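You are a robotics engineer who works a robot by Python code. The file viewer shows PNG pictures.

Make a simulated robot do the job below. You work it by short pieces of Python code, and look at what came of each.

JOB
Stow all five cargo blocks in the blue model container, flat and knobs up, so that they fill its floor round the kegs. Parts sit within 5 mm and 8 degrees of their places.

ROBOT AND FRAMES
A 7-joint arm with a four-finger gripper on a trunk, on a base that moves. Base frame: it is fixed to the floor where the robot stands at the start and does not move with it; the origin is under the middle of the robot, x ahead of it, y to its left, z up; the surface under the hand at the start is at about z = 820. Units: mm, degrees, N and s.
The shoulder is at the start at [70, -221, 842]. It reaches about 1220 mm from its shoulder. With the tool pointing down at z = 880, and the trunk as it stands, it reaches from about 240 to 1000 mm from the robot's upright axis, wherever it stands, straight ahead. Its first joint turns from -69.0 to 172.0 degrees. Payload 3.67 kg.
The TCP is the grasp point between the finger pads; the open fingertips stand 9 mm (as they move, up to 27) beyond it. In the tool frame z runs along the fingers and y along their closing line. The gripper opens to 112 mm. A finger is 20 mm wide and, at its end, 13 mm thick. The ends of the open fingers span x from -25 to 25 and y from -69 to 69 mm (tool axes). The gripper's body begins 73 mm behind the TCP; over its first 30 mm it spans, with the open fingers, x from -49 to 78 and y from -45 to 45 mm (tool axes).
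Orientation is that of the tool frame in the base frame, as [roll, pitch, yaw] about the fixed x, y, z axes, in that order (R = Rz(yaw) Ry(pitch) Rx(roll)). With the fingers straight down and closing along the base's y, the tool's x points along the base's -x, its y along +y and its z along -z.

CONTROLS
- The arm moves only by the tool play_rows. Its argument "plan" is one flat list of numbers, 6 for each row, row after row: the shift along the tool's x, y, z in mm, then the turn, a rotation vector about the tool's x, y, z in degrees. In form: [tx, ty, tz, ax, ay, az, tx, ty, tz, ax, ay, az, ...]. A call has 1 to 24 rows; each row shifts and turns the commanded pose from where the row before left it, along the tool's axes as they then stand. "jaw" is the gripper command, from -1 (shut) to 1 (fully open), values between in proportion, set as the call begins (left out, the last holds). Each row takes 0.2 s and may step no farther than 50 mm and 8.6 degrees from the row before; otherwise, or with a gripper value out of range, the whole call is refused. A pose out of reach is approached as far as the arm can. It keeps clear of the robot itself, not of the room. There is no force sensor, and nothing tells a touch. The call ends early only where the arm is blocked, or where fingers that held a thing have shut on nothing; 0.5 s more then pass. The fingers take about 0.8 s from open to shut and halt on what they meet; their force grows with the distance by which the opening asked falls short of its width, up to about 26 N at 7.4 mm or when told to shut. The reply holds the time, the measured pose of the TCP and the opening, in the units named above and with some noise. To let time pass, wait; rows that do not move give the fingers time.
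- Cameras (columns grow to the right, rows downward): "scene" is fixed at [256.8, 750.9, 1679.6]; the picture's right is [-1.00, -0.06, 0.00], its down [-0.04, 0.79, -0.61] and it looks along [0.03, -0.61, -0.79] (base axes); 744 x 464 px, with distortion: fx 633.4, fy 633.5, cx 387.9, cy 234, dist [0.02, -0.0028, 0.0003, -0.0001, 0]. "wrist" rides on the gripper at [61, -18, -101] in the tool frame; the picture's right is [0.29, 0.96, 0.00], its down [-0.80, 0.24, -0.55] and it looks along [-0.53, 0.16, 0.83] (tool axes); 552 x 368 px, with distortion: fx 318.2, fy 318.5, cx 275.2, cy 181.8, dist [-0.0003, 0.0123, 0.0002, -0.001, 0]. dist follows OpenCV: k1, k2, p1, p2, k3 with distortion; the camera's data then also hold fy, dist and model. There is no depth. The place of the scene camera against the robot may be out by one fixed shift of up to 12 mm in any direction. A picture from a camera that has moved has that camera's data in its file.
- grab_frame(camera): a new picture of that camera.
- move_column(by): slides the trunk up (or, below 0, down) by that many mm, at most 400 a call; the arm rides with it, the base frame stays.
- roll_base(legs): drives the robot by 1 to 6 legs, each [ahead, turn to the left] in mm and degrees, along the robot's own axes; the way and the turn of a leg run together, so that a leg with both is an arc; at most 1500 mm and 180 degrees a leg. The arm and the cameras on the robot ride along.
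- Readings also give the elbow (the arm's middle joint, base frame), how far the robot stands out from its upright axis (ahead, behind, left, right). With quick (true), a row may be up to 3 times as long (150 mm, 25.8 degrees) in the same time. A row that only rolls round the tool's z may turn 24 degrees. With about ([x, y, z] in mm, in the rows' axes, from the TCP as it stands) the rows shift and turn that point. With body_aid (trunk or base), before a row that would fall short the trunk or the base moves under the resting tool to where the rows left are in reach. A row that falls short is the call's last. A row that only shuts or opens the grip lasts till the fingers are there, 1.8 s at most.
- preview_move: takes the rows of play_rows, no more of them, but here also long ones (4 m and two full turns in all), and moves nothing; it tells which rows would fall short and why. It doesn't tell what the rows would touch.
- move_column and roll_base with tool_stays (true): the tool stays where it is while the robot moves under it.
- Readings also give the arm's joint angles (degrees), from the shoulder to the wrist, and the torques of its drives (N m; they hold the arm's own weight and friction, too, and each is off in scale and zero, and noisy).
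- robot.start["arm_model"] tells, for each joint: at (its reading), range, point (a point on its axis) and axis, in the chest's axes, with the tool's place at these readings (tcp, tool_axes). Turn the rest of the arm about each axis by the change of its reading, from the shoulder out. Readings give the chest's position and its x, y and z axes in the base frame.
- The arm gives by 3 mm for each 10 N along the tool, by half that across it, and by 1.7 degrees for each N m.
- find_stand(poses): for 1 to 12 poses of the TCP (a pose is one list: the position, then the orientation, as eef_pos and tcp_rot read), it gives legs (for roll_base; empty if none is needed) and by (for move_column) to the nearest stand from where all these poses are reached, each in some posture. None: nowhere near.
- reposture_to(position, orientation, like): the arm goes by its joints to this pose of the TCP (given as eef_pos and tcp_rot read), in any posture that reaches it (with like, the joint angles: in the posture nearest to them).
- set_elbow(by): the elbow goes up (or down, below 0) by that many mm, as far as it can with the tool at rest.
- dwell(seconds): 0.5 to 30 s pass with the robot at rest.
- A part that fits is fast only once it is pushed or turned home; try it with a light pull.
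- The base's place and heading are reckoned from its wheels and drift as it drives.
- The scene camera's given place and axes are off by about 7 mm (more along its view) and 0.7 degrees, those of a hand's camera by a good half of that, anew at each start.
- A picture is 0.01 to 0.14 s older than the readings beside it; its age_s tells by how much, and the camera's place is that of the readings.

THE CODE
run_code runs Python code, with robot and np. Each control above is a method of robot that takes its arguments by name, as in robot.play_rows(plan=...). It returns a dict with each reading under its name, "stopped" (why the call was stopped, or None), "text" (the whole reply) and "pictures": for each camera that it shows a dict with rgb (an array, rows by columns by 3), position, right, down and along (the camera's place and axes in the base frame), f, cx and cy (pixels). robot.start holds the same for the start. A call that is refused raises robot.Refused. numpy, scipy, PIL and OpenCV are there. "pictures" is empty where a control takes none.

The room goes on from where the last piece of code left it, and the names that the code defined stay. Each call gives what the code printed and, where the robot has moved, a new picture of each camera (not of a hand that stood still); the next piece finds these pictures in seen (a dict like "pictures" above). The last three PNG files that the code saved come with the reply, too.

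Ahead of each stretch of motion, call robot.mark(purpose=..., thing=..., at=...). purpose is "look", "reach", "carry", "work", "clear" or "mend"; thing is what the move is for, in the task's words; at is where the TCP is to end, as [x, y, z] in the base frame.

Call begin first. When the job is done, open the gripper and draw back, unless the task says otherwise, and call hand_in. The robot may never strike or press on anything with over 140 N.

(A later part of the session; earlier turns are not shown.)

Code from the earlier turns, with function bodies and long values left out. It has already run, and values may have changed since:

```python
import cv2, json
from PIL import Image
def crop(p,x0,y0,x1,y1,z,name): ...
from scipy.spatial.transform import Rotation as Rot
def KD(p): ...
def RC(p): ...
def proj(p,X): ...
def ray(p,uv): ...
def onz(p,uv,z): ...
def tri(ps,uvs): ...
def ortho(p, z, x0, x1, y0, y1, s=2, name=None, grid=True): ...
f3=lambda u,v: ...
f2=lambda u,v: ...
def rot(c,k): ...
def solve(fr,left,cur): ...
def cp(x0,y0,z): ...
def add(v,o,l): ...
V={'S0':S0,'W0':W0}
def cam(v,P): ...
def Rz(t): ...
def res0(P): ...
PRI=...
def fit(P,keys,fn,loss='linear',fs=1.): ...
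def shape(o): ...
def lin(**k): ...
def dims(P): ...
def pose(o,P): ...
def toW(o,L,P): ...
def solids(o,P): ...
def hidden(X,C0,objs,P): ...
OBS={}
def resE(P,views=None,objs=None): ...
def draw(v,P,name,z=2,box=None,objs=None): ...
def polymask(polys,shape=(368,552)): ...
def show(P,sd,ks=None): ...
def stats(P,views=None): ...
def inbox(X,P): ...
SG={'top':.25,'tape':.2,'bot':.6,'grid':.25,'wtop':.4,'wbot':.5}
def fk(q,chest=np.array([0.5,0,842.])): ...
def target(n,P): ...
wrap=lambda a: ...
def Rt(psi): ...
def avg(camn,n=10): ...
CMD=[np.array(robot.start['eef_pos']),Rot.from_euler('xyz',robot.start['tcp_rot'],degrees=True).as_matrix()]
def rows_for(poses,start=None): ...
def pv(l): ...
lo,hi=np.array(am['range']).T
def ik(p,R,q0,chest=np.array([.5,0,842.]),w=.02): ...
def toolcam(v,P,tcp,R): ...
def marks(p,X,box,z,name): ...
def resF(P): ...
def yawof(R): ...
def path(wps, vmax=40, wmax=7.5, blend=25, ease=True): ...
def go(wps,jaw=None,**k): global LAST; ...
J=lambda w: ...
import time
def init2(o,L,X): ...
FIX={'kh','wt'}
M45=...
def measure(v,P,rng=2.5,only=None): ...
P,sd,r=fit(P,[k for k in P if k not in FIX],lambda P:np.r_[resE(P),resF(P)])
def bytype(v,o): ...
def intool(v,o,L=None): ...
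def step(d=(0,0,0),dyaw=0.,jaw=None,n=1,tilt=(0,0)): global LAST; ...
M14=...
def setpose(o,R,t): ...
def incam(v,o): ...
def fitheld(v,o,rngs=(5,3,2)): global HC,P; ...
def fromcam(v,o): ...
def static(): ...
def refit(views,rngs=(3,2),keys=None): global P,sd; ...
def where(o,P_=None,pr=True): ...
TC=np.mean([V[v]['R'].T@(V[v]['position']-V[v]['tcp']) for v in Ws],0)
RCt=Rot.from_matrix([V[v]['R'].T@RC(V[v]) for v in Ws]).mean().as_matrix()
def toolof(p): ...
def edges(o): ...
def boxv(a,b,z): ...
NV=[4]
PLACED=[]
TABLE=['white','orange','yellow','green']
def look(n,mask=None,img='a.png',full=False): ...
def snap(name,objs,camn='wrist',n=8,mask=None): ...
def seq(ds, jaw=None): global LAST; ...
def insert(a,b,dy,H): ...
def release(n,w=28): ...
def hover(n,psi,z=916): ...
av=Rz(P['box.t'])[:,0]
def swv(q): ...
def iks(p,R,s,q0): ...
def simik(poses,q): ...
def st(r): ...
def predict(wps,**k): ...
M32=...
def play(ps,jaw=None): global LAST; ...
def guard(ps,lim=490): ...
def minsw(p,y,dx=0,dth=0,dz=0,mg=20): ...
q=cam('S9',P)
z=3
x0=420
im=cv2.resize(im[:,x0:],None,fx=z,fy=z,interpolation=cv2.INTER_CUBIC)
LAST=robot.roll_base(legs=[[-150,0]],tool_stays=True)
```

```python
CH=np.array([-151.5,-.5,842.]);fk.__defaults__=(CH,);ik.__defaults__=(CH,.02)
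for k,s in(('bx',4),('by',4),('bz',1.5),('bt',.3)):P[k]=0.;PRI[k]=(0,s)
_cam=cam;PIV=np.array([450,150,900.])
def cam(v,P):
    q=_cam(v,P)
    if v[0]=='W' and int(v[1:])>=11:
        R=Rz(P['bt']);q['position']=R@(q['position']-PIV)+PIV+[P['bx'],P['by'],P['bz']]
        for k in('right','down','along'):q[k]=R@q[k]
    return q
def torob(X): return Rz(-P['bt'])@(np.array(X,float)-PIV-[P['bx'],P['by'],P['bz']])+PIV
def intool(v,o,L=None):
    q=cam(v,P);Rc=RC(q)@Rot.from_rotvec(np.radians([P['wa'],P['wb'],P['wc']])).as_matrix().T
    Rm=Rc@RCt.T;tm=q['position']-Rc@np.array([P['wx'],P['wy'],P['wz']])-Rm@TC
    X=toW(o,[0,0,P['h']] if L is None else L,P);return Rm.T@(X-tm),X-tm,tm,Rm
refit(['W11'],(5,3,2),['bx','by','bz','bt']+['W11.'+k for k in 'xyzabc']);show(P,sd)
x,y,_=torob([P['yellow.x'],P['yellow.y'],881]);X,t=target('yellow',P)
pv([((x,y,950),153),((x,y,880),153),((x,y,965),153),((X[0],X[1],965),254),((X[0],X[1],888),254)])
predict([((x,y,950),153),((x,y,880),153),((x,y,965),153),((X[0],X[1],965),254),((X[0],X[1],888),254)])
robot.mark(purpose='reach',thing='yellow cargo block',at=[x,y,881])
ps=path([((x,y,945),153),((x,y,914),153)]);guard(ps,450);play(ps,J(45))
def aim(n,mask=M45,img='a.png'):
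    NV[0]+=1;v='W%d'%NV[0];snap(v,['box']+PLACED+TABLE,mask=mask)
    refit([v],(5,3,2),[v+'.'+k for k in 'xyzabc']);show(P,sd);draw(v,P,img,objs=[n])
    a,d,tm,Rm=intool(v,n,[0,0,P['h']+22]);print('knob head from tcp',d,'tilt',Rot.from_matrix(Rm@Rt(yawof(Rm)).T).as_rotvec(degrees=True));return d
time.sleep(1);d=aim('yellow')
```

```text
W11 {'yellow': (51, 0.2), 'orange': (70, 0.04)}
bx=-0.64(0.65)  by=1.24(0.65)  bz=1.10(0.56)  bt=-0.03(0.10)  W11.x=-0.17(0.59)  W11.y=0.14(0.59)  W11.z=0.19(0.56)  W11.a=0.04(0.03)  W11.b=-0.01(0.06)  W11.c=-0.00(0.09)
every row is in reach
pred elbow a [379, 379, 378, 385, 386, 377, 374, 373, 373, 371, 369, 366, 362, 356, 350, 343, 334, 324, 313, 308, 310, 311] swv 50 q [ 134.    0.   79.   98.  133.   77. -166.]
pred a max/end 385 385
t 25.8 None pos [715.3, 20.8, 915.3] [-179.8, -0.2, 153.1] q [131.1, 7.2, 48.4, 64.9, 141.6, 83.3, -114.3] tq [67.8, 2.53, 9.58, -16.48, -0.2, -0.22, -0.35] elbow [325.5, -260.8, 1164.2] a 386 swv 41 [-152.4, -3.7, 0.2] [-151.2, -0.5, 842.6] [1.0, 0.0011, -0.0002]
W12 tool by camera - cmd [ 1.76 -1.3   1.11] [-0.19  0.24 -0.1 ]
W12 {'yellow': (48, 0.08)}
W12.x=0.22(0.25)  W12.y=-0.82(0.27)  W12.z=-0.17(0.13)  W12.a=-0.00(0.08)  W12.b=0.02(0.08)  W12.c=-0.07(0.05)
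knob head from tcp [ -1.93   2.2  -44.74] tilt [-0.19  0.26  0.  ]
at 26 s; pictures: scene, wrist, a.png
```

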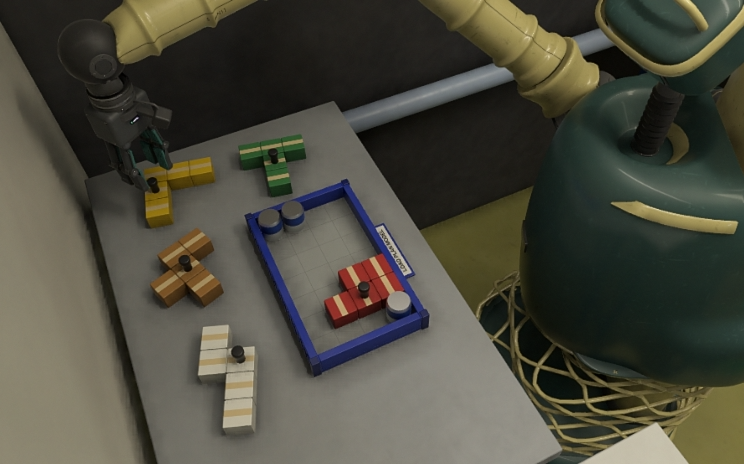

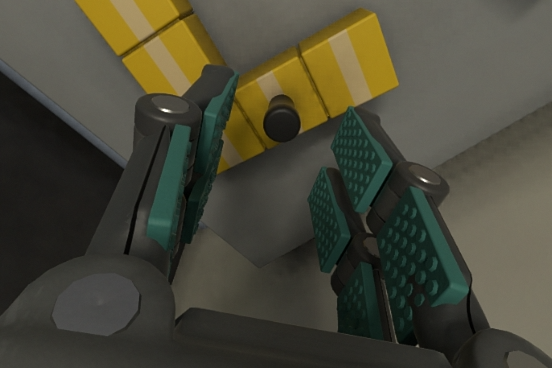

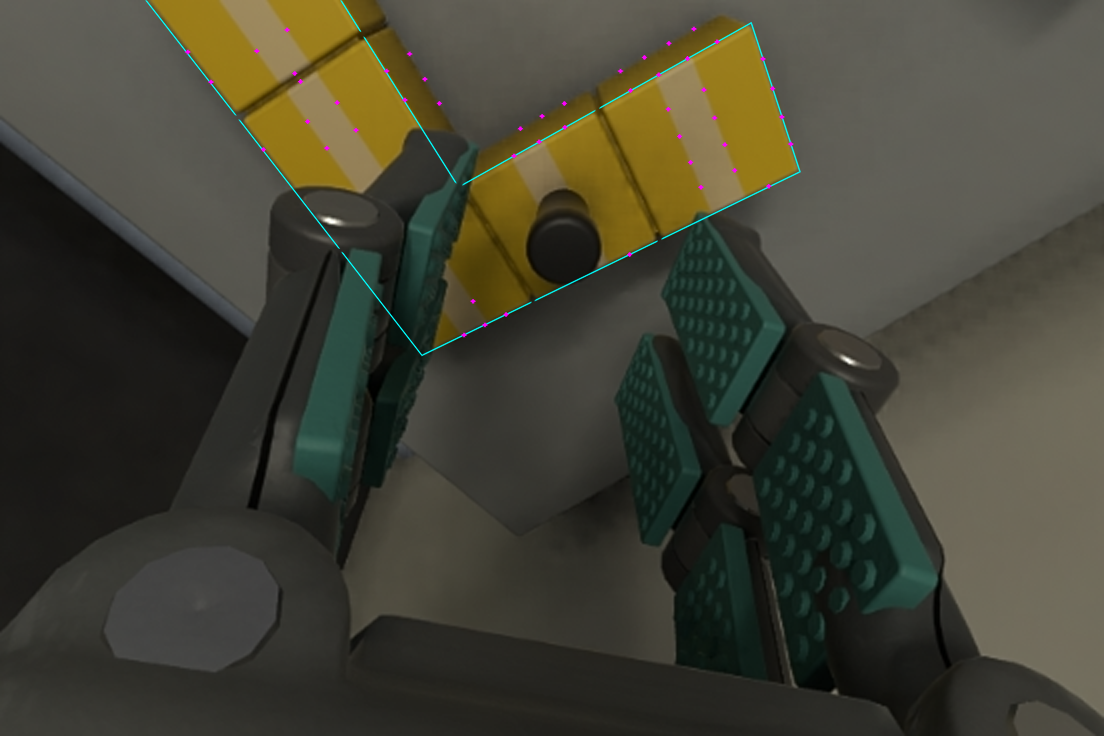

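```python
def descend(n,d,dyaw=0):
    dz=d[2]+11
    seq([((d[0]*f,d[1]*f,dz*g),dyaw*f) for f,g in((.55,.3),(1,.75),(1,1))])
    d=aim(n)
    return d
def grip(n):
    step(jaw=-1)
    NV[0]+=1;v='W%d'%NV[0];o='%s_h%d'%(n,NV[0]);TABLE.remove(n)
    snap(v,[o],mask=M14)
    pv_='W%d'%(NV[0]-1);dd=cam(pv_,P)['position']-cam(v,P)['position']
    for k,x in zip('xyz',dd):P[v+'.'+k]+=x
    setpose(o,*pose(n,P));fitheld(v,o,(6,4,2));draw(v,P,'a.png');stats(P,[v]);OBS.pop(v);FIX.update(v+'.'+k for k in 'xyzabc');return o
d=descend('yellow',d,-12)
if np.linalg.norm(d[:2])<1.8: o=grip('yellow')
```

```text
t 26.9 pos [713.6, 24.0, 880.2] err [ 2.29 -1.67 -0.06] roterr [-0.14 -0.01 -0.  ] w 44.9 tq [68.05, 2.63, 9.78, -17.4, -0.08, -0.08, -0.4]
W13 tool by camera - cmd [ 1.7  -2.54 -0.55] [-0.15 -0.01 -0.12]
W13 {'yellow': (52, 0.13)}
W13.x=0.05(0.18)  W13.y=0.17(0.20)  W13.z=-0.34(0.12)  W13.a=-0.03(0.08)  W13.b=0.10(0.07)  W13.c=-0.06(0.04)
knob head from tcp [ 0.37  0.28 -9.1 ] tilt [-0.18  0.09 -0.  ]
t 27.6 pos [713.1, 23.5, 880.6] err [ 1.79 -2.17  0.34] roterr [-0.08  0.06 -0.1 ] w 13.9 q [131.0, 7.1, 46.2, 68.2, 142.2, 79.2, -101.8] tq [66.88, 2.83, 9.53, -16.82, -0.12, -0.2, -0.41]
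W14 tool by camera - cmd [ 2.61 -3.17  0.97] [-0.17 -0.02 -0.12]
yellow_h14.x=712.28(0.07)  yellow_h14.y=24.16(0.07)  yellow_h14.z=819.66(0.12)  yellow_h14.t=-71.80(0.06)  yellow_h14.a=0.12(0.15)  yellow_h14.b=-0.06(0.13)
 knob head in tool [-0.09 -0.34  9.58] up axis in tool(deg) [-0.16 -0.26] yaw in tool 212.65
W14 {'yellow_h14': (60, 0.09)}
at 28 s; pictures: scene, wrist, a.png
```

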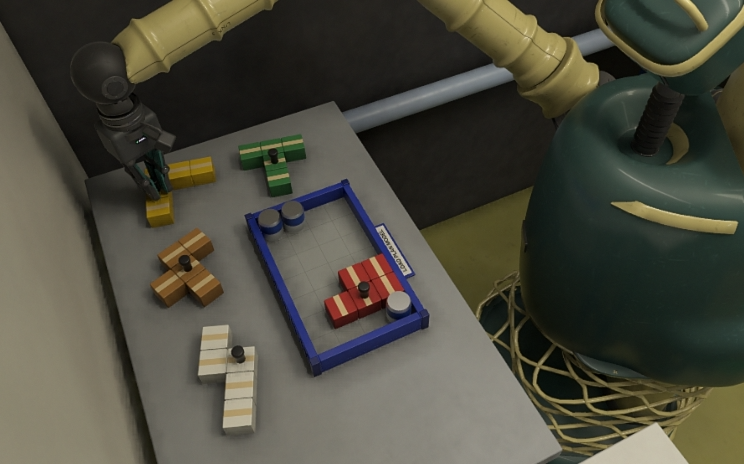

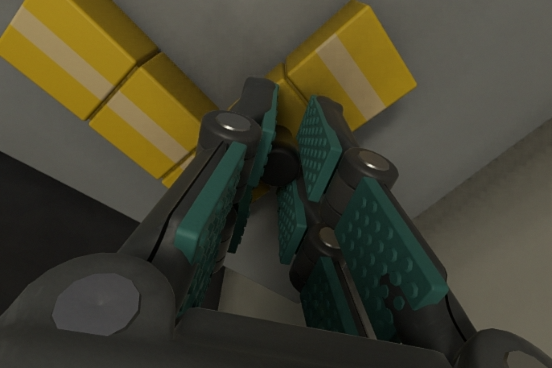

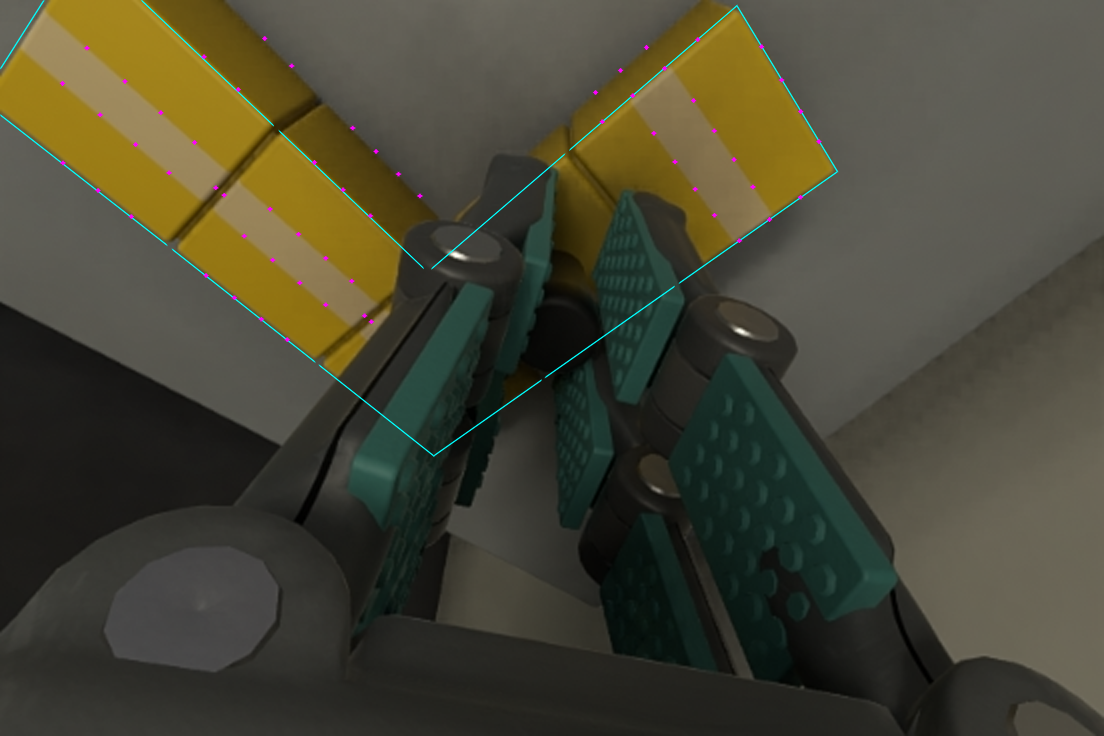

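```python
def carry(n,zb=879.,lim=480):
    v='W%d'%NV[0];o='%s_h%d'%(n,NV[0]);X,t=target(n,P);dy=wrap(t-P[o+'.t']);psi=yawof(CMD[1])+dy
    _,d,tm,_=intool(v,o,[0,0,0]);err=tm-CMD[0];T=np.array([X[0],X[1],zb])-Rz(dy)@d-err*[.7,.7,0]-[0,0,1.3];c0=CMD[0].copy();print('to',T,psi,'err',err)
    ps=path([((c0[0],c0[1],962),CMD[1]),((T[0],T[1],962),psi),(T,psi)],blend=22);guard(ps,lim)
    robot.mark(purpose='carry',thing=n+' cargo block',at=[T[0],T[1],888]);play(ps)
carry('yellow')
e,dy=look('yellow')
```

```text
to [345.75 283.23 938.52] 241.88135551788432 err [ 1.07 -1.28  0.22]
pred a max/end 382 303
t 31.7 None pos [345.9, 283.0, 938.0] [-179.7, -0.2, -118.4] q [134.4, 0.7, 82.1, 94.3, 134.1, 82.1, -154.5] tq [48.12, 11.42, 12.76, -15.63, -0.14, -0.07, -0.31] elbow [295.0, -193.8, 1203.5] a 313 swv 52 [-152.4, -3.7, 0.2] [-151.2, -0.4, 842.1] [1.0, 0.0011, -0.0001]
W15 tool by camera - cmd [ 1.65 -0.61 -0.49] [-0.23 -0.24 -0.34]
W15 {'red_in': (19, 0.16), 'white': (31, 0.19), 'box': (1, 0.19)}
W15.x=-0.61(0.21)  W15.y=0.17(0.25)  W15.z=-0.40(0.33)  W15.a=-0.12(0.08)  W15.b=0.17(0.07)  W15.c=-0.07(0.03)
yellow_h15.x=346.01(0.06)  yellow_h15.y=283.80(0.07)  yellow_h15.z=877.65(0.12)  yellow_h15.t=28.94(0.06)  yellow_h15.a=-0.11(0.12)  yellow_h15.b=0.10(0.15)
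 knob head in tool [-0.14 -0.03  9.67] up axis in tool(deg) [ 0.13 -0.27] yaw in tool 212.5
yellow_h15 offset in box axes [-1.68  0.09 49.79] yaw -0.15 tilt [-0.05  0.14]
  cells [[-1.7, 0.1, 49.8], [-1.8, 0.1, 49.9], [-1.6, 0.1, 49.7], [-1.6, -0.0, 49.7], [-1.6, -0.1, 49.8]]
at 32 s; pictures: scene, wrist, a.png
```

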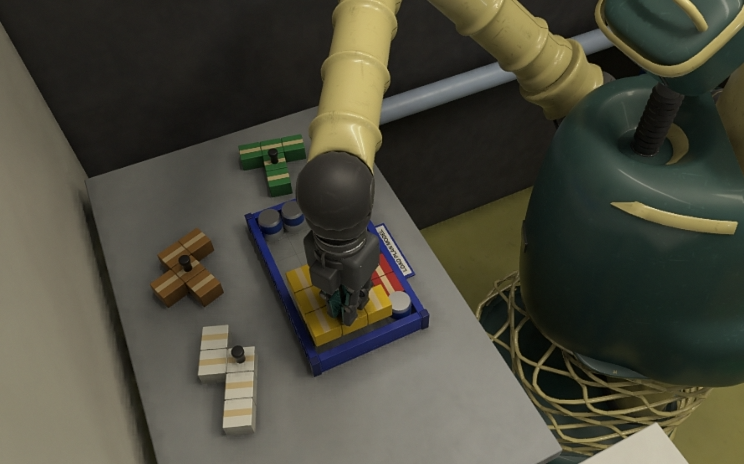

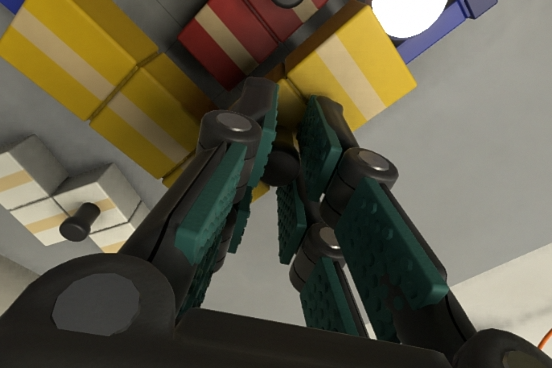

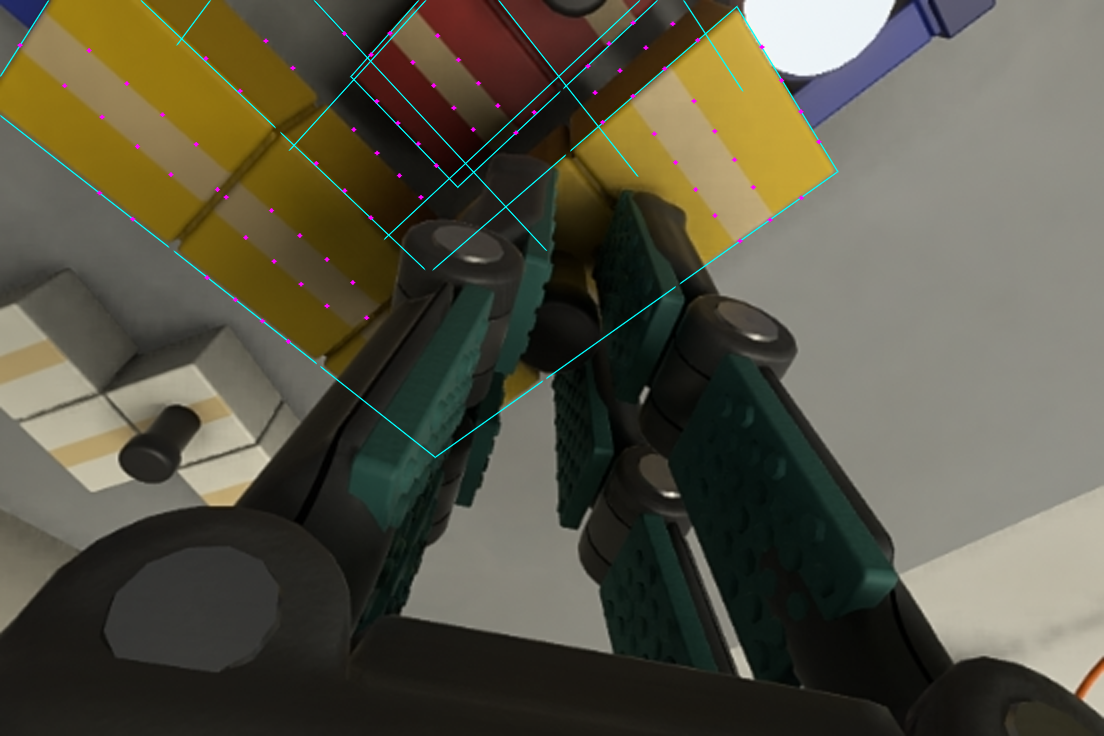

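```python
q=cam('W6',P);print(inbox(onz(q,[(452,115),(462,160),(250,270),(60,190)],P['z0']+P['wh']),P))
_edges3=edges
def edges(o):
    E=_edges3(o)
    if o=='box':
        z=lin(wh=1)
        for j in range(4):
            E.append(('wout',np.array([lin(cl=-1,wt=-1),lin(c=j),z]),np.array([lin(cl=-1,wt=-1),lin(c=j+1),z])))
            E.append(('wout',np.array([lin(c=7,cl=1,wt=1),lin(c=j+1),z]),np.array([lin(c=7,cl=1,wt=1),lin(c=j),z])))
    return E
SG['wout']=.5;FIX.discard('wt');P['wt']=12.
t0=time.time();refit(['W0','W6','W8','W9','W15'],(3,2));show(P,sd,[k for k in sd if k[0]!='W' or k[:3]=='W15']);print(time.time()-t0)
fromcam('W15','yellow_h15');fitheld('W15','yellow_h15',(2,1.5));e,dy=where('yellow_h15');where('red_in')
```

```text
[[ 33.16 -11.19  34.94]
 [  7.74 -10.76  34.94]
 [-10.53 118.    34.94]
 [ 86.29 172.34  34.94]]
W0 {'white': (20, 0.11), 'orange': (4, 0.15), 'red': (25, 0.09), 'box': (16, 0.1)}
W6 {'white': (5, 0.46), 'box': (26, 0.23), 'red_h6': (34, 0.32)}
W8 {'white': (5, 0.5), 'box': (27, 0.24), 'red_h8': (34, 0.38)}
W9 {'yellow': (27, 0.25), 'white': (32, 0.05), 'box': (19, 0.31), 'orange': (18, 0.21)}
W15 {'red_in': (19, 0.17), 'white': (30, 0.23), 'box': (3, 0.31), 'yellow_h15': (60, 1.17)}
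z0=820.16(0.66)  c=40.04(0.04)  g=1.33(0.05)  h=29.06(0.15)  fl=7.64(0.19)  tw=9.34(0.01)  wh=34.78(0.21)  wt=11.23(0.17)  cl=0.39(0.06)  sx=2.43(1.16)  sy=-3.88(0.96)  sz=7.01(0.87)  sa=0.21(0.05)  sb=-0.54(0.07)  sc=0.36(0.05)  wx=-0.32(0.20)  wy=-0.61(0.24)  wz=2.46(0.59)  wa=0.14(0.04)  wb=-0.21(0.04)  wc=-0.09(0.05)  white.x=499.61(0.34)  white.y=338.86(0.28)  white.t=-81.25(0.11)  red.x=217.52(0.33)  red.y=407.26(0.26)  red.t=-68.60(0.13)  orange.x=615.01(0.37)  orange.y=185.85(0.36)  orange.t=-40.93(0.08)  yellow.x=712.54(0.49)  yellow.y=24.52(0.48)  yellow.t=-71.84(0.09)  green.x=516.38(0.53)  green.y=-55.52(0.46)  green.t=-71.85(0.22)  box.x=249.46(0.28)  box.y=251.09(0.24)  box.t=-60.91(0.06)  fd=0.38(0.33)  red_2.x=197.07(0.32)  red_2.y=333.80(0.30)  red_2.t=-69.36(0.09)  tl=38.02(0.06)  red_in.x=330.31(0.29)  red_in.y=226.57(0.31)  red_in.t=29.52(0.15)  bx=-0.69(0.47)  by=0.74(0.48)  bz=0.64(0.36)  bt=0.01(0.07)  W15.x=-0.64(0.47)  W15.y=-0.11(0.47)  W15.z=-0.29(0.40)  W15.a=-0.07(0.08)  W15.b=0.07(0.08)  W15.c=0.06(0.07)
14.68233060836792
yellow_h15.x=345.92(0.06)  yellow_h15.y=283.10(0.07)  yellow_h15.z=877.62(0.12)  yellow_h15.t=29.11(0.06)  yellow_h15.a=-0.07(0.12)  yellow_h15.b=0.01(0.15)
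 knob head in tool [-0.1   0.01  9.62] up axis in tool(deg) [ 0.12 -0.26] yaw in tool 212.5
yellow_h15 offset in box axes [-1.1  -0.25 49.82] yaw 0.03 tilt [-0.06  0.04]
  cells [[-1.1, -0.3, 49.8], [-1.1, -0.3, 49.8], [-1.1, -0.3, 49.8], [-1.1, -0.2, 49.8], [-1.1, -0.2, 49.9]]
red_in offset in box axes [ 0.67 -1.34  0.  ] yaw 0.44 tilt [0. 0.]
  cells [[0.7, -1.3, 0.0], [0.4, -1.3, 0.0], [1.0, -1.3, 0.0], [0.7, -1.0, 0.0], [1.0, -1.0, 0.0]]
at 32 s; pictures: none, as the robot has not moved
```

```python
seq([(boxv(1.2,.2,-6),0),(boxv(1.2,.2,-17.5),0)])
e,dy=look('yellow')
```

```text
t 32.5 pos [347.4, 280.7, 922.0] err [ 0.89 -1.58  0.98] roterr [-0.23 -0.22 -0.38] w 13.9 tq [48.35, 10.43, 12.67, -14.86, -0.15, -0.19, -0.33]
W16 tool by camera - cmd [ 1.52 -1.63  0.01] [-0.25 -0.33 -0.5 ]
W16 {'red_in': (17, 0.21), 'white': (23, 0.32), 'box': (4, 0.41)}
W16.x=-0.63(0.18)  W16.y=0.39(0.24)  W16.z=0.09(0.27)  W16.a=-0.03(0.08)  W16.b=0.03(0.06)  W16.c=0.17(0.03)
yellow_h16.x=346.67(0.06)  yellow_h16.y=281.76(0.07)  yellow_h16.z=861.06(0.12)  yellow_h16.t=29.04(0.06)  yellow_h16.a=-0.08(0.12)  yellow_h16.b=-0.13(0.15)
 knob head in tool [-0.12  0.03  9.62] up axis in tool(deg) [ 0.09 -0.24] yaw in tool 212.52
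yellow_h16 offset in box axes [ 0.43 -0.26 33.26] yaw -0.04 tilt [-0.14 -0.08]
  cells [[0.4, -0.3, 33.3], [0.4, -0.3, 33.2], [0.5, -0.3, 33.3], [0.5, -0.3, 33.4], [0.5, -0.3, 33.5]]
at 32 s; pictures: scene, wrist, a.png
```

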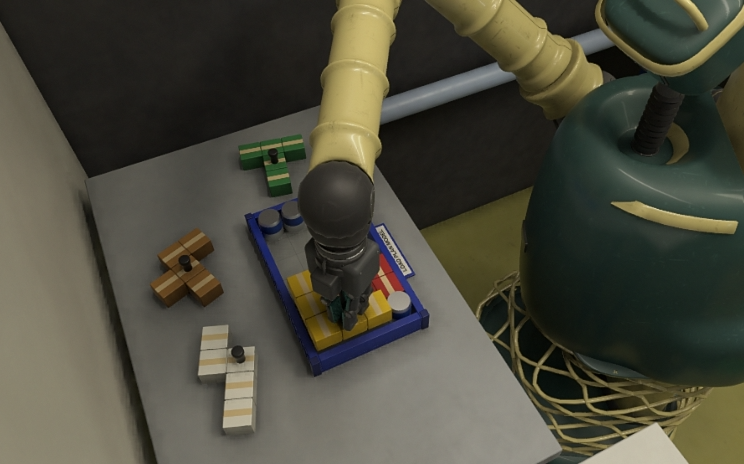

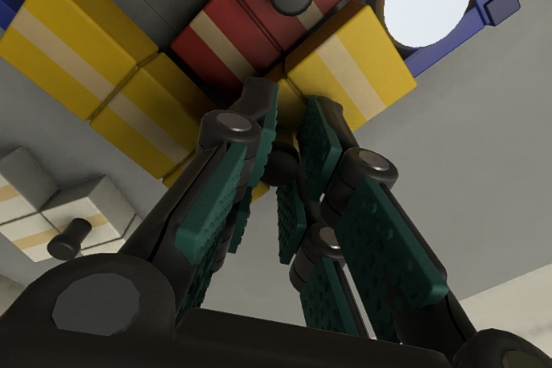

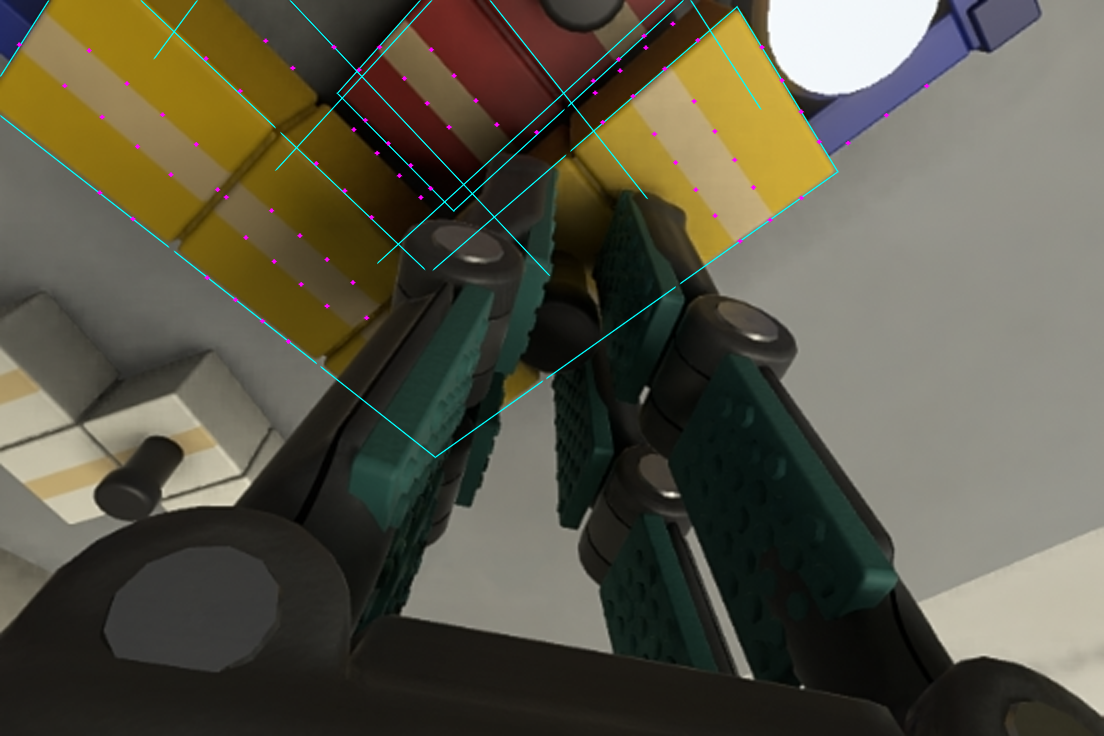

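```python
def state(n):
    v='W%d'%NV[0];o='%s_h%d'%(n,NV[0]);e,dy=where(o,pr=False);return Rz(P['box.t']).T@e,dy,np.hypot(P[o+'.a'],P[o+'.b'])
def lower(da,db,dy,H):
    zs=[H*f for f in((.25,.6,1) if H<16 else (.3,.65,.9,1))]
    seq([(boxv(da,db,-z),dy) for z in zs])
lower(0,0,0,12);look('yellow');eb,dy,tl=state('yellow')
if eb[2]<23.5 and tl<1.2:
    lower(np.clip(-.3-eb[0],-1,1),np.clip(.3-eb[1],-1,1),-dy,eb[2]);look('yellow')
```

```text
t 33.4 pos [347.0, 281.1, 908.0] err [ 0.49 -1.18 -1.02] roterr [-0.32 -0.17 -0.28] w 13.9 tq [49.28, 10.84, 12.97, -15.51, -0.14, -0.12, -0.33]
W17 tool by camera - cmd [ 0.53 -1.95 -1.03] [-0.35 -0.18 -0.3 ]
W17 {'red_in': (11, 0.05), 'white': (21, 0.4), 'box': (6, 0.18)}
W17.x=0.15(0.17)  W17.y=0.41(0.23)  W17.z=-0.10(0.23)  W17.a=0.01(0.08)  W17.b=-0.05(0.06)  W17.c=0.03(0.03)
yellow_h17.x=346.64(0.06)  yellow_h17.y=281.42(0.07)  yellow_h17.z=847.91(0.12)  yellow_h17.t=29.10(0.06)  yellow_h17.a=-0.14(0.12)  yellow_h17.b=-0.05(0.15)
 knob head in tool [-0.13  0.04  9.59] up axis in tool(deg) [ 0.09 -0.25] yaw in tool 212.52
yellow_h17 offset in box axes [ 0.72 -0.44 20.11] yaw 0.02 tilt [-0.15  0.03]
  cells [[0.7, -0.4, 20.1], [0.7, -0.4, 20.1], [0.7, -0.4, 20.1], [0.7, -0.4, 20.2], [0.7, -0.4, 20.3]]
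t 34.7 pos [348.2, 282.7, 889.0] err [ 1.53 -0.81  0.08] roterr [-0.32 -0.17 -0.36] w 13.9 tq [49.05, 10.59, 12.86, -15.06, -0.08, -0.11, -0.44]
W18 tool by camera - cmd [ 2.16 -1.99  0.08] [-0.28 -0.29 -0.37]
W18 {'red_in': (15, 0.09), 'white': (13, 0.44), 'box': (5, 0.09)}
W18.x=-1.35(0.16)  W18.y=0.09(0.20)  W18.z=-0.25(0.21)  W18.a=-0.00(0.09)  W18.b=0.02(0.06)  W18.c=0.09(0.05)
yellow_h18.x=346.80(0.06)  yellow_h18.y=282.39(0.07)  yellow_h18.z=828.69(0.12)  yellow_h18.t=29.12(0.06)  yellow_h18.a=-0.04(0.12)  yellow_h18.b=-0.11(0.15)
 knob head in tool [-0.11  0.05  9.63] up axis in tool(deg) [ 0.14 -0.25] yaw in tool 212.47
yellow_h18 offset in box axes [-0.05  0.16  0.89] yaw 0.04 tilt [-0.09 -0.08]
  cells [[-0.1, 0.2, 0.9], [-0.0, 0.2, 0.8], [-0.1, 0.2, 0.9], [-0.1, 0.2, 1.0], [-0.1, 0.2, 1.1]]
at 35 s; pictures: scene, wrist, a.png
```

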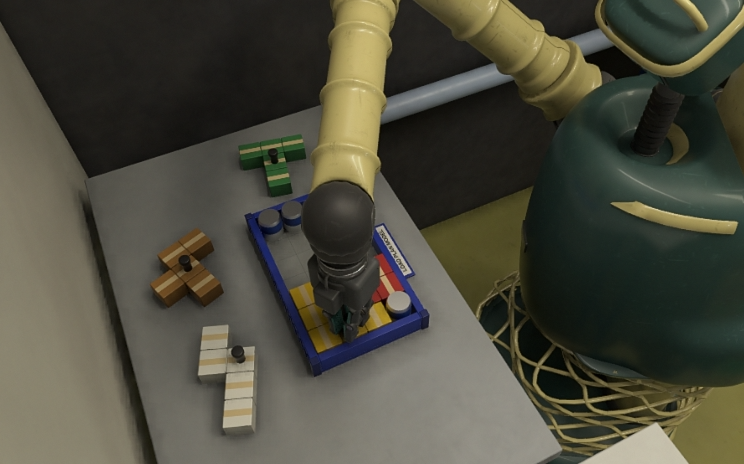

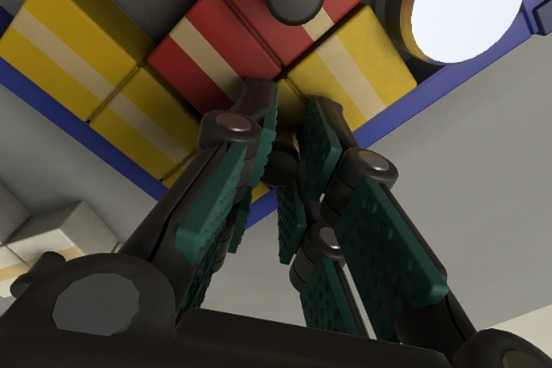

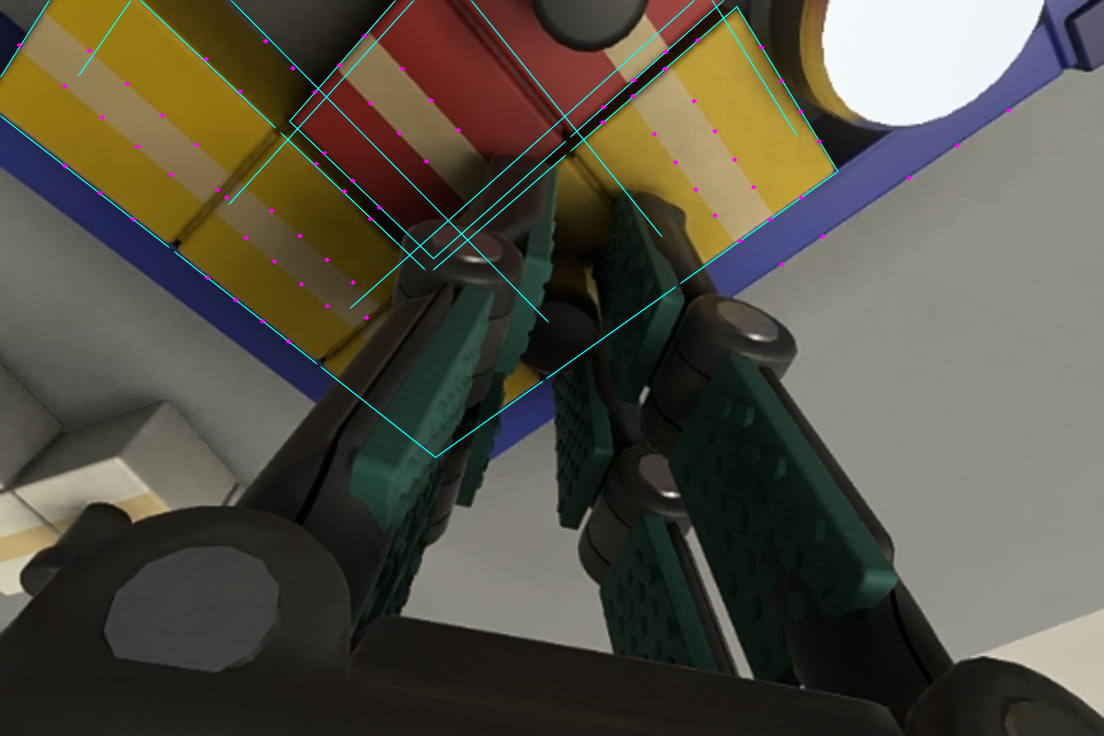

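```python
def hover(n,psi,z=914,lim=450):
    c=CMD[0].copy();x,y,_=torob([P[n+'.x'],P[n+'.y'],881])-[1.2,-1.5,0]
    ps=path([((c[0],c[1],945),CMD[1]),((x,y,945),psi),((x,y,z),psi)],blend=22,vmax=44,wmax=8.3);guard(ps,lim)
    robot.mark(purpose='reach',thing=n+' cargo block',at=[x,y,881]);play(ps)
L=[((CMD[0][0],CMD[0][1],945),242)]
for n,p0 in(('white',143),('green',18),('orange',-55)):
    X,t=target(n,P);p1=p0+wrap(t-P[n+'.t']);x,y=P[n+'.x'],P[n+'.y']
    L+=[((x,y,945),p0),((x,y,880),p0),((x,y,962),p0),((X[0],X[1],962),p1),((X[0],X[1],888),p1),((X[0],X[1],945),p1)]
pv(L)
step((0,0,-1.2))
release('yellow',32)
hover('white',143)
time.sleep(1);d=aim('white',M32)
```

```text
every row is in reach
t 35.1 pos [346.8, 282.8, 886.8] err [ 0.13 -0.71 -0.92] roterr [-0.23 -0.22 -0.36] w 13.9 q [132.5, 0.4, 79.7, 97.6, 131.8, 77.8, -153.0] tq [45.48, 9.45, 11.65, -13.27, -0.11, -0.06, -0.43]
t 35.7 pos [348.0, 282.8, 886.2] err [ 1.33 -0.71 -1.52] roterr [-0.18 -0.13 -0.36] w 32.0 q [132.4, 0.3, 79.7, 97.6, 131.8, 77.7, -152.9] tq [48.38, 9.71, 12.46, -14.4, -0.21, -0.11, -0.33]
pred a max/end 314 187
t 39.2 None pos [501.4, 338.2, 914.6] [-179.6, 0.0, 142.9] q [131.1, -9.6, 70.3, 70.2, 137.4, 83.7, -73.4] tq [55.42, 13.76, 10.49, -15.49, -0.2, -0.23, -0.44] elbow [308.4, -102.3, 1165.6] a 239 swv 46 [-152.4, -3.7, 0.2] [-150.4, -1.0, 842.0] [1.0, 0.0011, -0.0002]
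W19 tool by camera - cmd [ 0.9  -0.93  1.64] [-0.43  0.25 -0.15]
W19 {'white': (45, 0.07), 'box': (2, 0.37), 'yellow_in': (3, 0.08), 'orange': (4, 0.47)}
W19.x=0.03(0.22)  W19.y=-1.24(0.18)  W19.z=-0.35(0.11)  W19.a=-0.01(0.06)  W19.b=-0.09(0.06)  W19.c=0.21(0.05)
knob head from tcp [  0.03   0.48 -44.81] tilt [-0.44  0.16 -0.  ]
at 39 s; pictures: scene, wrist, a.png
```

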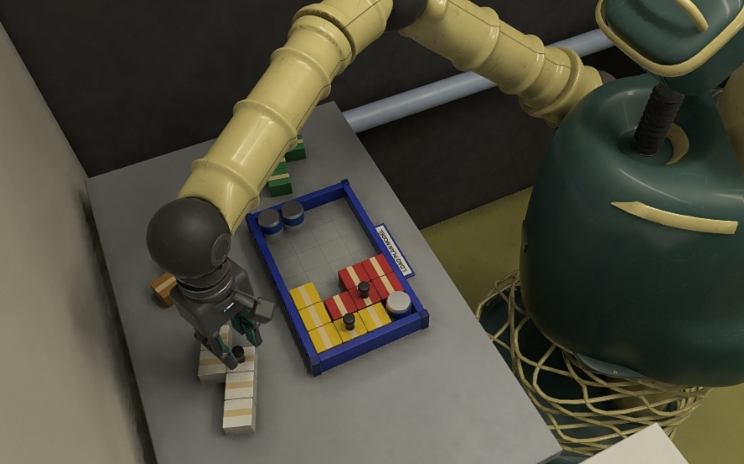

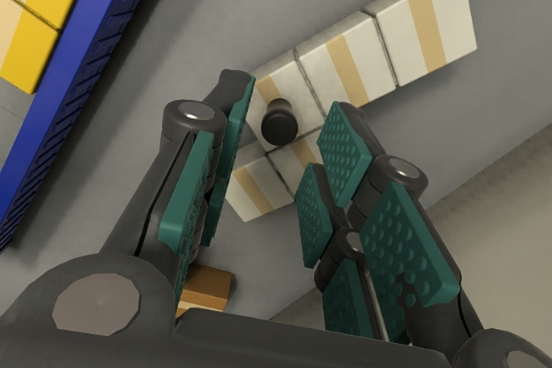

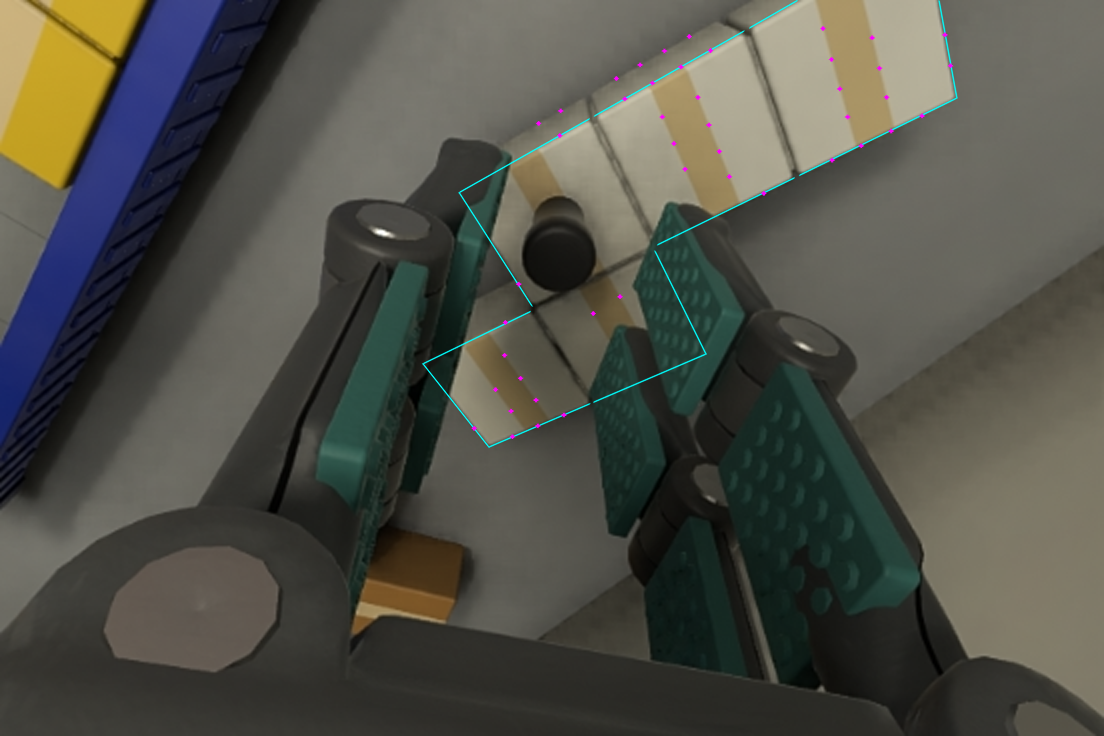

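```python
snap('S19',['box']+PLACED,'scene',mask=polymask([[(340,0),(370,50),(300,135),(245,215),(235,250),(280,300),(250,350),(140,300),(140,200)]],(464,744)))
refit(['S19'],(2,2),[o+'.'+k for o in PLACED[1:] for k in 'xyt']);where('yellow_in')
aim.__defaults__=(M32,'a.png')
d=descend('white',d)
if np.linalg.norm(d[:2])<1.8: o=grip('white')
```

```text
S19 {'red_in': (10, 0.11), 'box': (41, 0.13), 'yellow_in': (10, 0.07)}
yellow_in offset in box axes [-0.45  0.47  0.  ] yaw -0.17 tilt [0. 0.]
  cells [[-0.4, 0.5, 0.0], [-0.6, 0.5, 0.0], [-0.3, 0.5, 0.0], [-0.3, 0.4, 0.0], [-0.3, 0.2, 0.0]]
t 40.2 pos [499.1, 339.3, 881.3] err [-0.07 -0.8   1.11] roterr [-0.46  0.22 -0.  ] w 32.0 tq [57.1, 13.41, 11.18, -15.44, -0.18, -0.17, -0.38]
W20 tool by camera - cmd [-0.3  -2.3   0.08] [-0.48  0.14 -0.04]
W20 {'white': (49, 0.11), 'orange': (3, 2.0)}
W20.x=-0.35(0.19)  W20.y=0.73(0.15)  W20.z=-0.44(0.12)  W20.a=0.02(0.06)  W20.b=0.08(0.08)  W20.c=0.23(0.05)
knob head from tcp [ 1.86 -0.68 -9.17] tilt [-0.47  0.22 -0.  ]
at 40 s; pictures: scene, wrist, a.png
```

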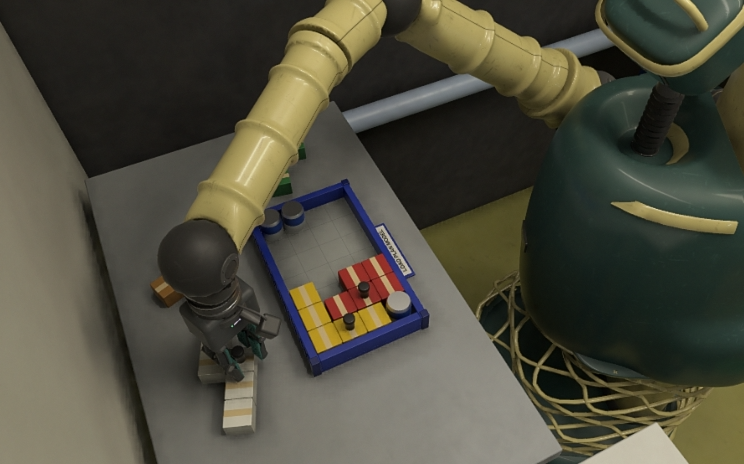

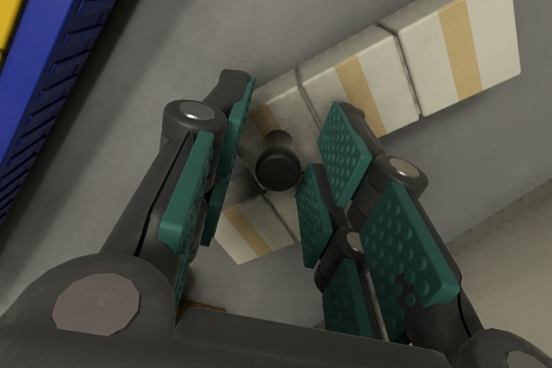

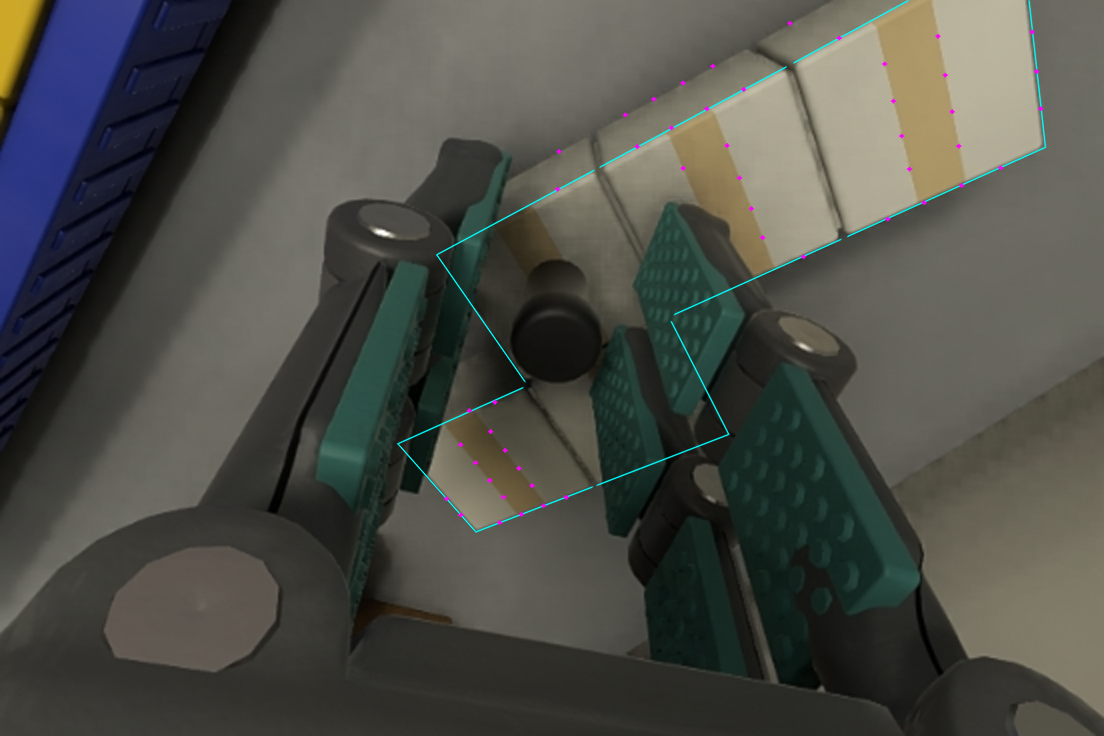

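```python
def grip(n,d=(0,0,0)):
    d=np.array([d[0],d[1],0.])
    if np.linalg.norm(d)>.9: seq([(d*.9,0)]*3,jaw=-1)
    else: d*=0;step(jaw=-1)
    time.sleep(.5)
    NV[0]+=1;v='W%d'%NV[0];o='%s_h%d'%(n,NV[0]);TABLE.remove(n)
    snap(v,[o],mask=M14)
    pv_='W%d'%(NV[0]-1);dd=cam(pv_,P)['position']+d*.9-cam(v,P)['position']
    for k,x in zip('xyz',dd):P[v+'.'+k]+=x
    setpose(o,*pose(n,P));fitheld(v,o,(6,4,2));draw(v,P,'a.png');stats(P,[v]);OBS.pop(v);FIX.update(v+'.'+k for k in 'xyzabc');return o
OBS['W20'].pop('orange')
o=grip('white',d)
X,t=target('white',P);predict([((CMD[0][0],CMD[0][1],962),143),((X[0],X[1],962),74),((X[0],X[1],888),74)]);
```

```text
t 40.9 pos [500.8, 338.7, 879.4] err [-0.04 -0.78 -0.79] roterr [-0.46  0.22 -0.  ] w 13.6 tq [56.9, 12.18, 11.11, -15.61, -0.03, -0.06, -0.39]
W21 tool by camera - cmd [ 1.33 -2.76 -0.74] [-0.41  0.14 -0.05]
white_h21.x=499.36(0.14)  white_h21.y=338.70(0.08)  white_h21.z=819.87(0.20)  white_h21.t=-81.49(0.07)  white_h21.a=0.17(0.15)  white_h21.b=-0.39(0.26)
 knob head in tool [ 0.24 -0.4   9.53] up axis in tool(deg) [ 0.07 -0.77] yaw in tool 224.45
W21 {'white_h21': (37, 0.08)}
pred elbow a [243, 238, 239, 257, 274, 289, 302, 313, 323, 331, 338, 344, 348, 349, 349] swv 32 q [152.  12.  52. 109. 148.  65. -12.]
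at 41 s; pictures: scene, wrist, a.png
```

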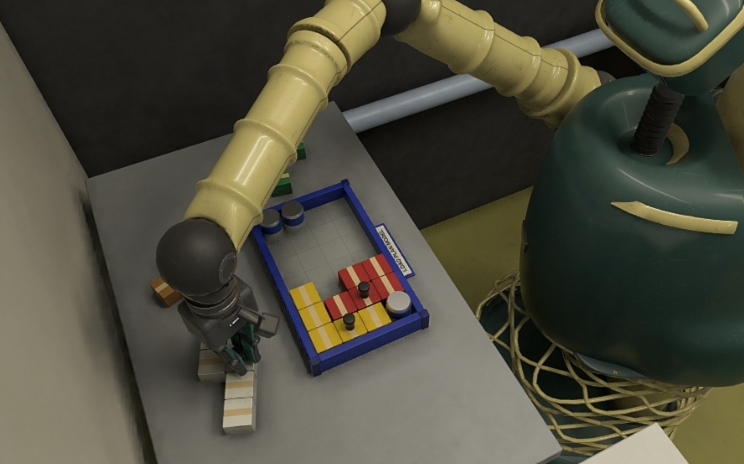

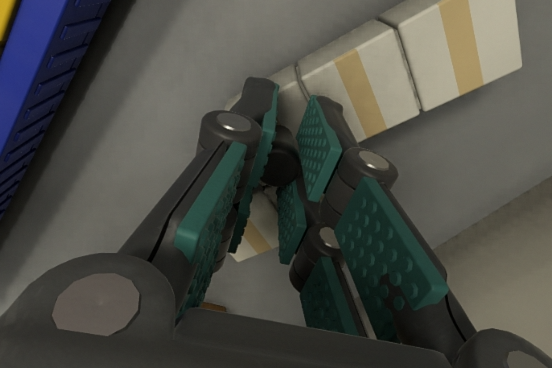

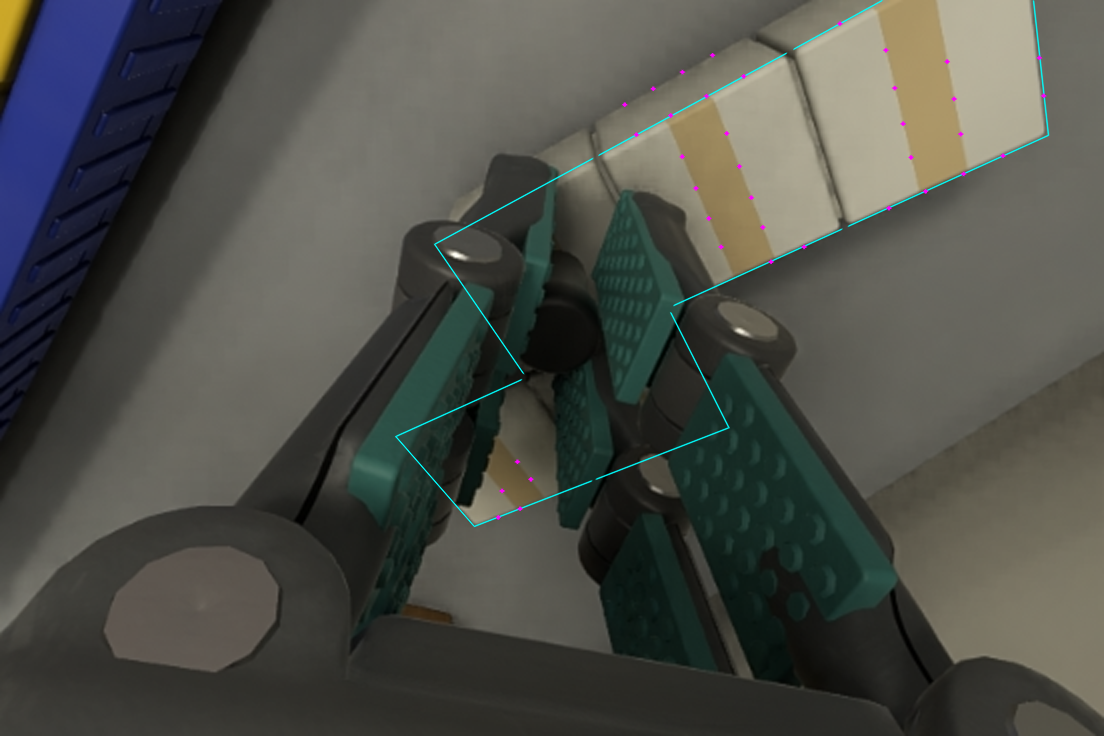

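```python
carry('white',zb=881.)
e,dy=look('white')
```

```text
to [410.1   88.24 940.28] 73.57577942341754 err [-1.36 -0.69  0.26]
pred a max/end 347 347
t 43.9 None pos [410.9, 87.9, 938.6] [-180.0, 0.0, 73.4] q [145.6, 17.1, 63.5, 105.8, 140.7, 75.7, -4.6] tq [45.32, 2.8, 10.63, -16.95, -0.2, -0.23, -0.42] elbow [217.0, -345.3, 1252.0] a 407 swv 44 [-152.4, -3.8, 0.2] [-150.0, -2.2, 842.4] [1.0, 0.0011, 0.0001]
W22 tool by camera - cmd [ 2.35 -1.25 -1.39] [-0.05  0.04 -0.24]
W22 {'box': (23, 0.25), 'green': (7, 0.4)}
W22.x=-1.10(0.26)  W22.y=1.03(0.22)  W22.z=-1.23(0.20)  W22.a=-0.15(0.06)  W22.b=-0.08(0.06)  W22.c=0.01(0.04)
white_h22.x=411.23(0.12)  white_h22.y=88.32(0.11)  white_h22.z=877.83(0.20)  white_h22.t=-151.10(0.07)  white_h22.a=-0.57(0.20)  white_h22.b=-0.81(0.24)
 knob head in tool [ 0.28 -0.41  9.59] up axis in tool(deg) [ 0.14 -0.84] yaw in tool 224.46
white_h22 offset in box axes [ 0.64  2.18 50.03] yaw -0.19 tilt [-0.89 -0.42]
  cells [[0.6, 2.2, 50.0], [0.8, 2.2, 50.3], [0.9, 2.2, 50.6], [0.6, 2.0, 50.7], [0.5, 2.0, 50.4]]
at 44 s; pictures: scene, wrist, a.png
```

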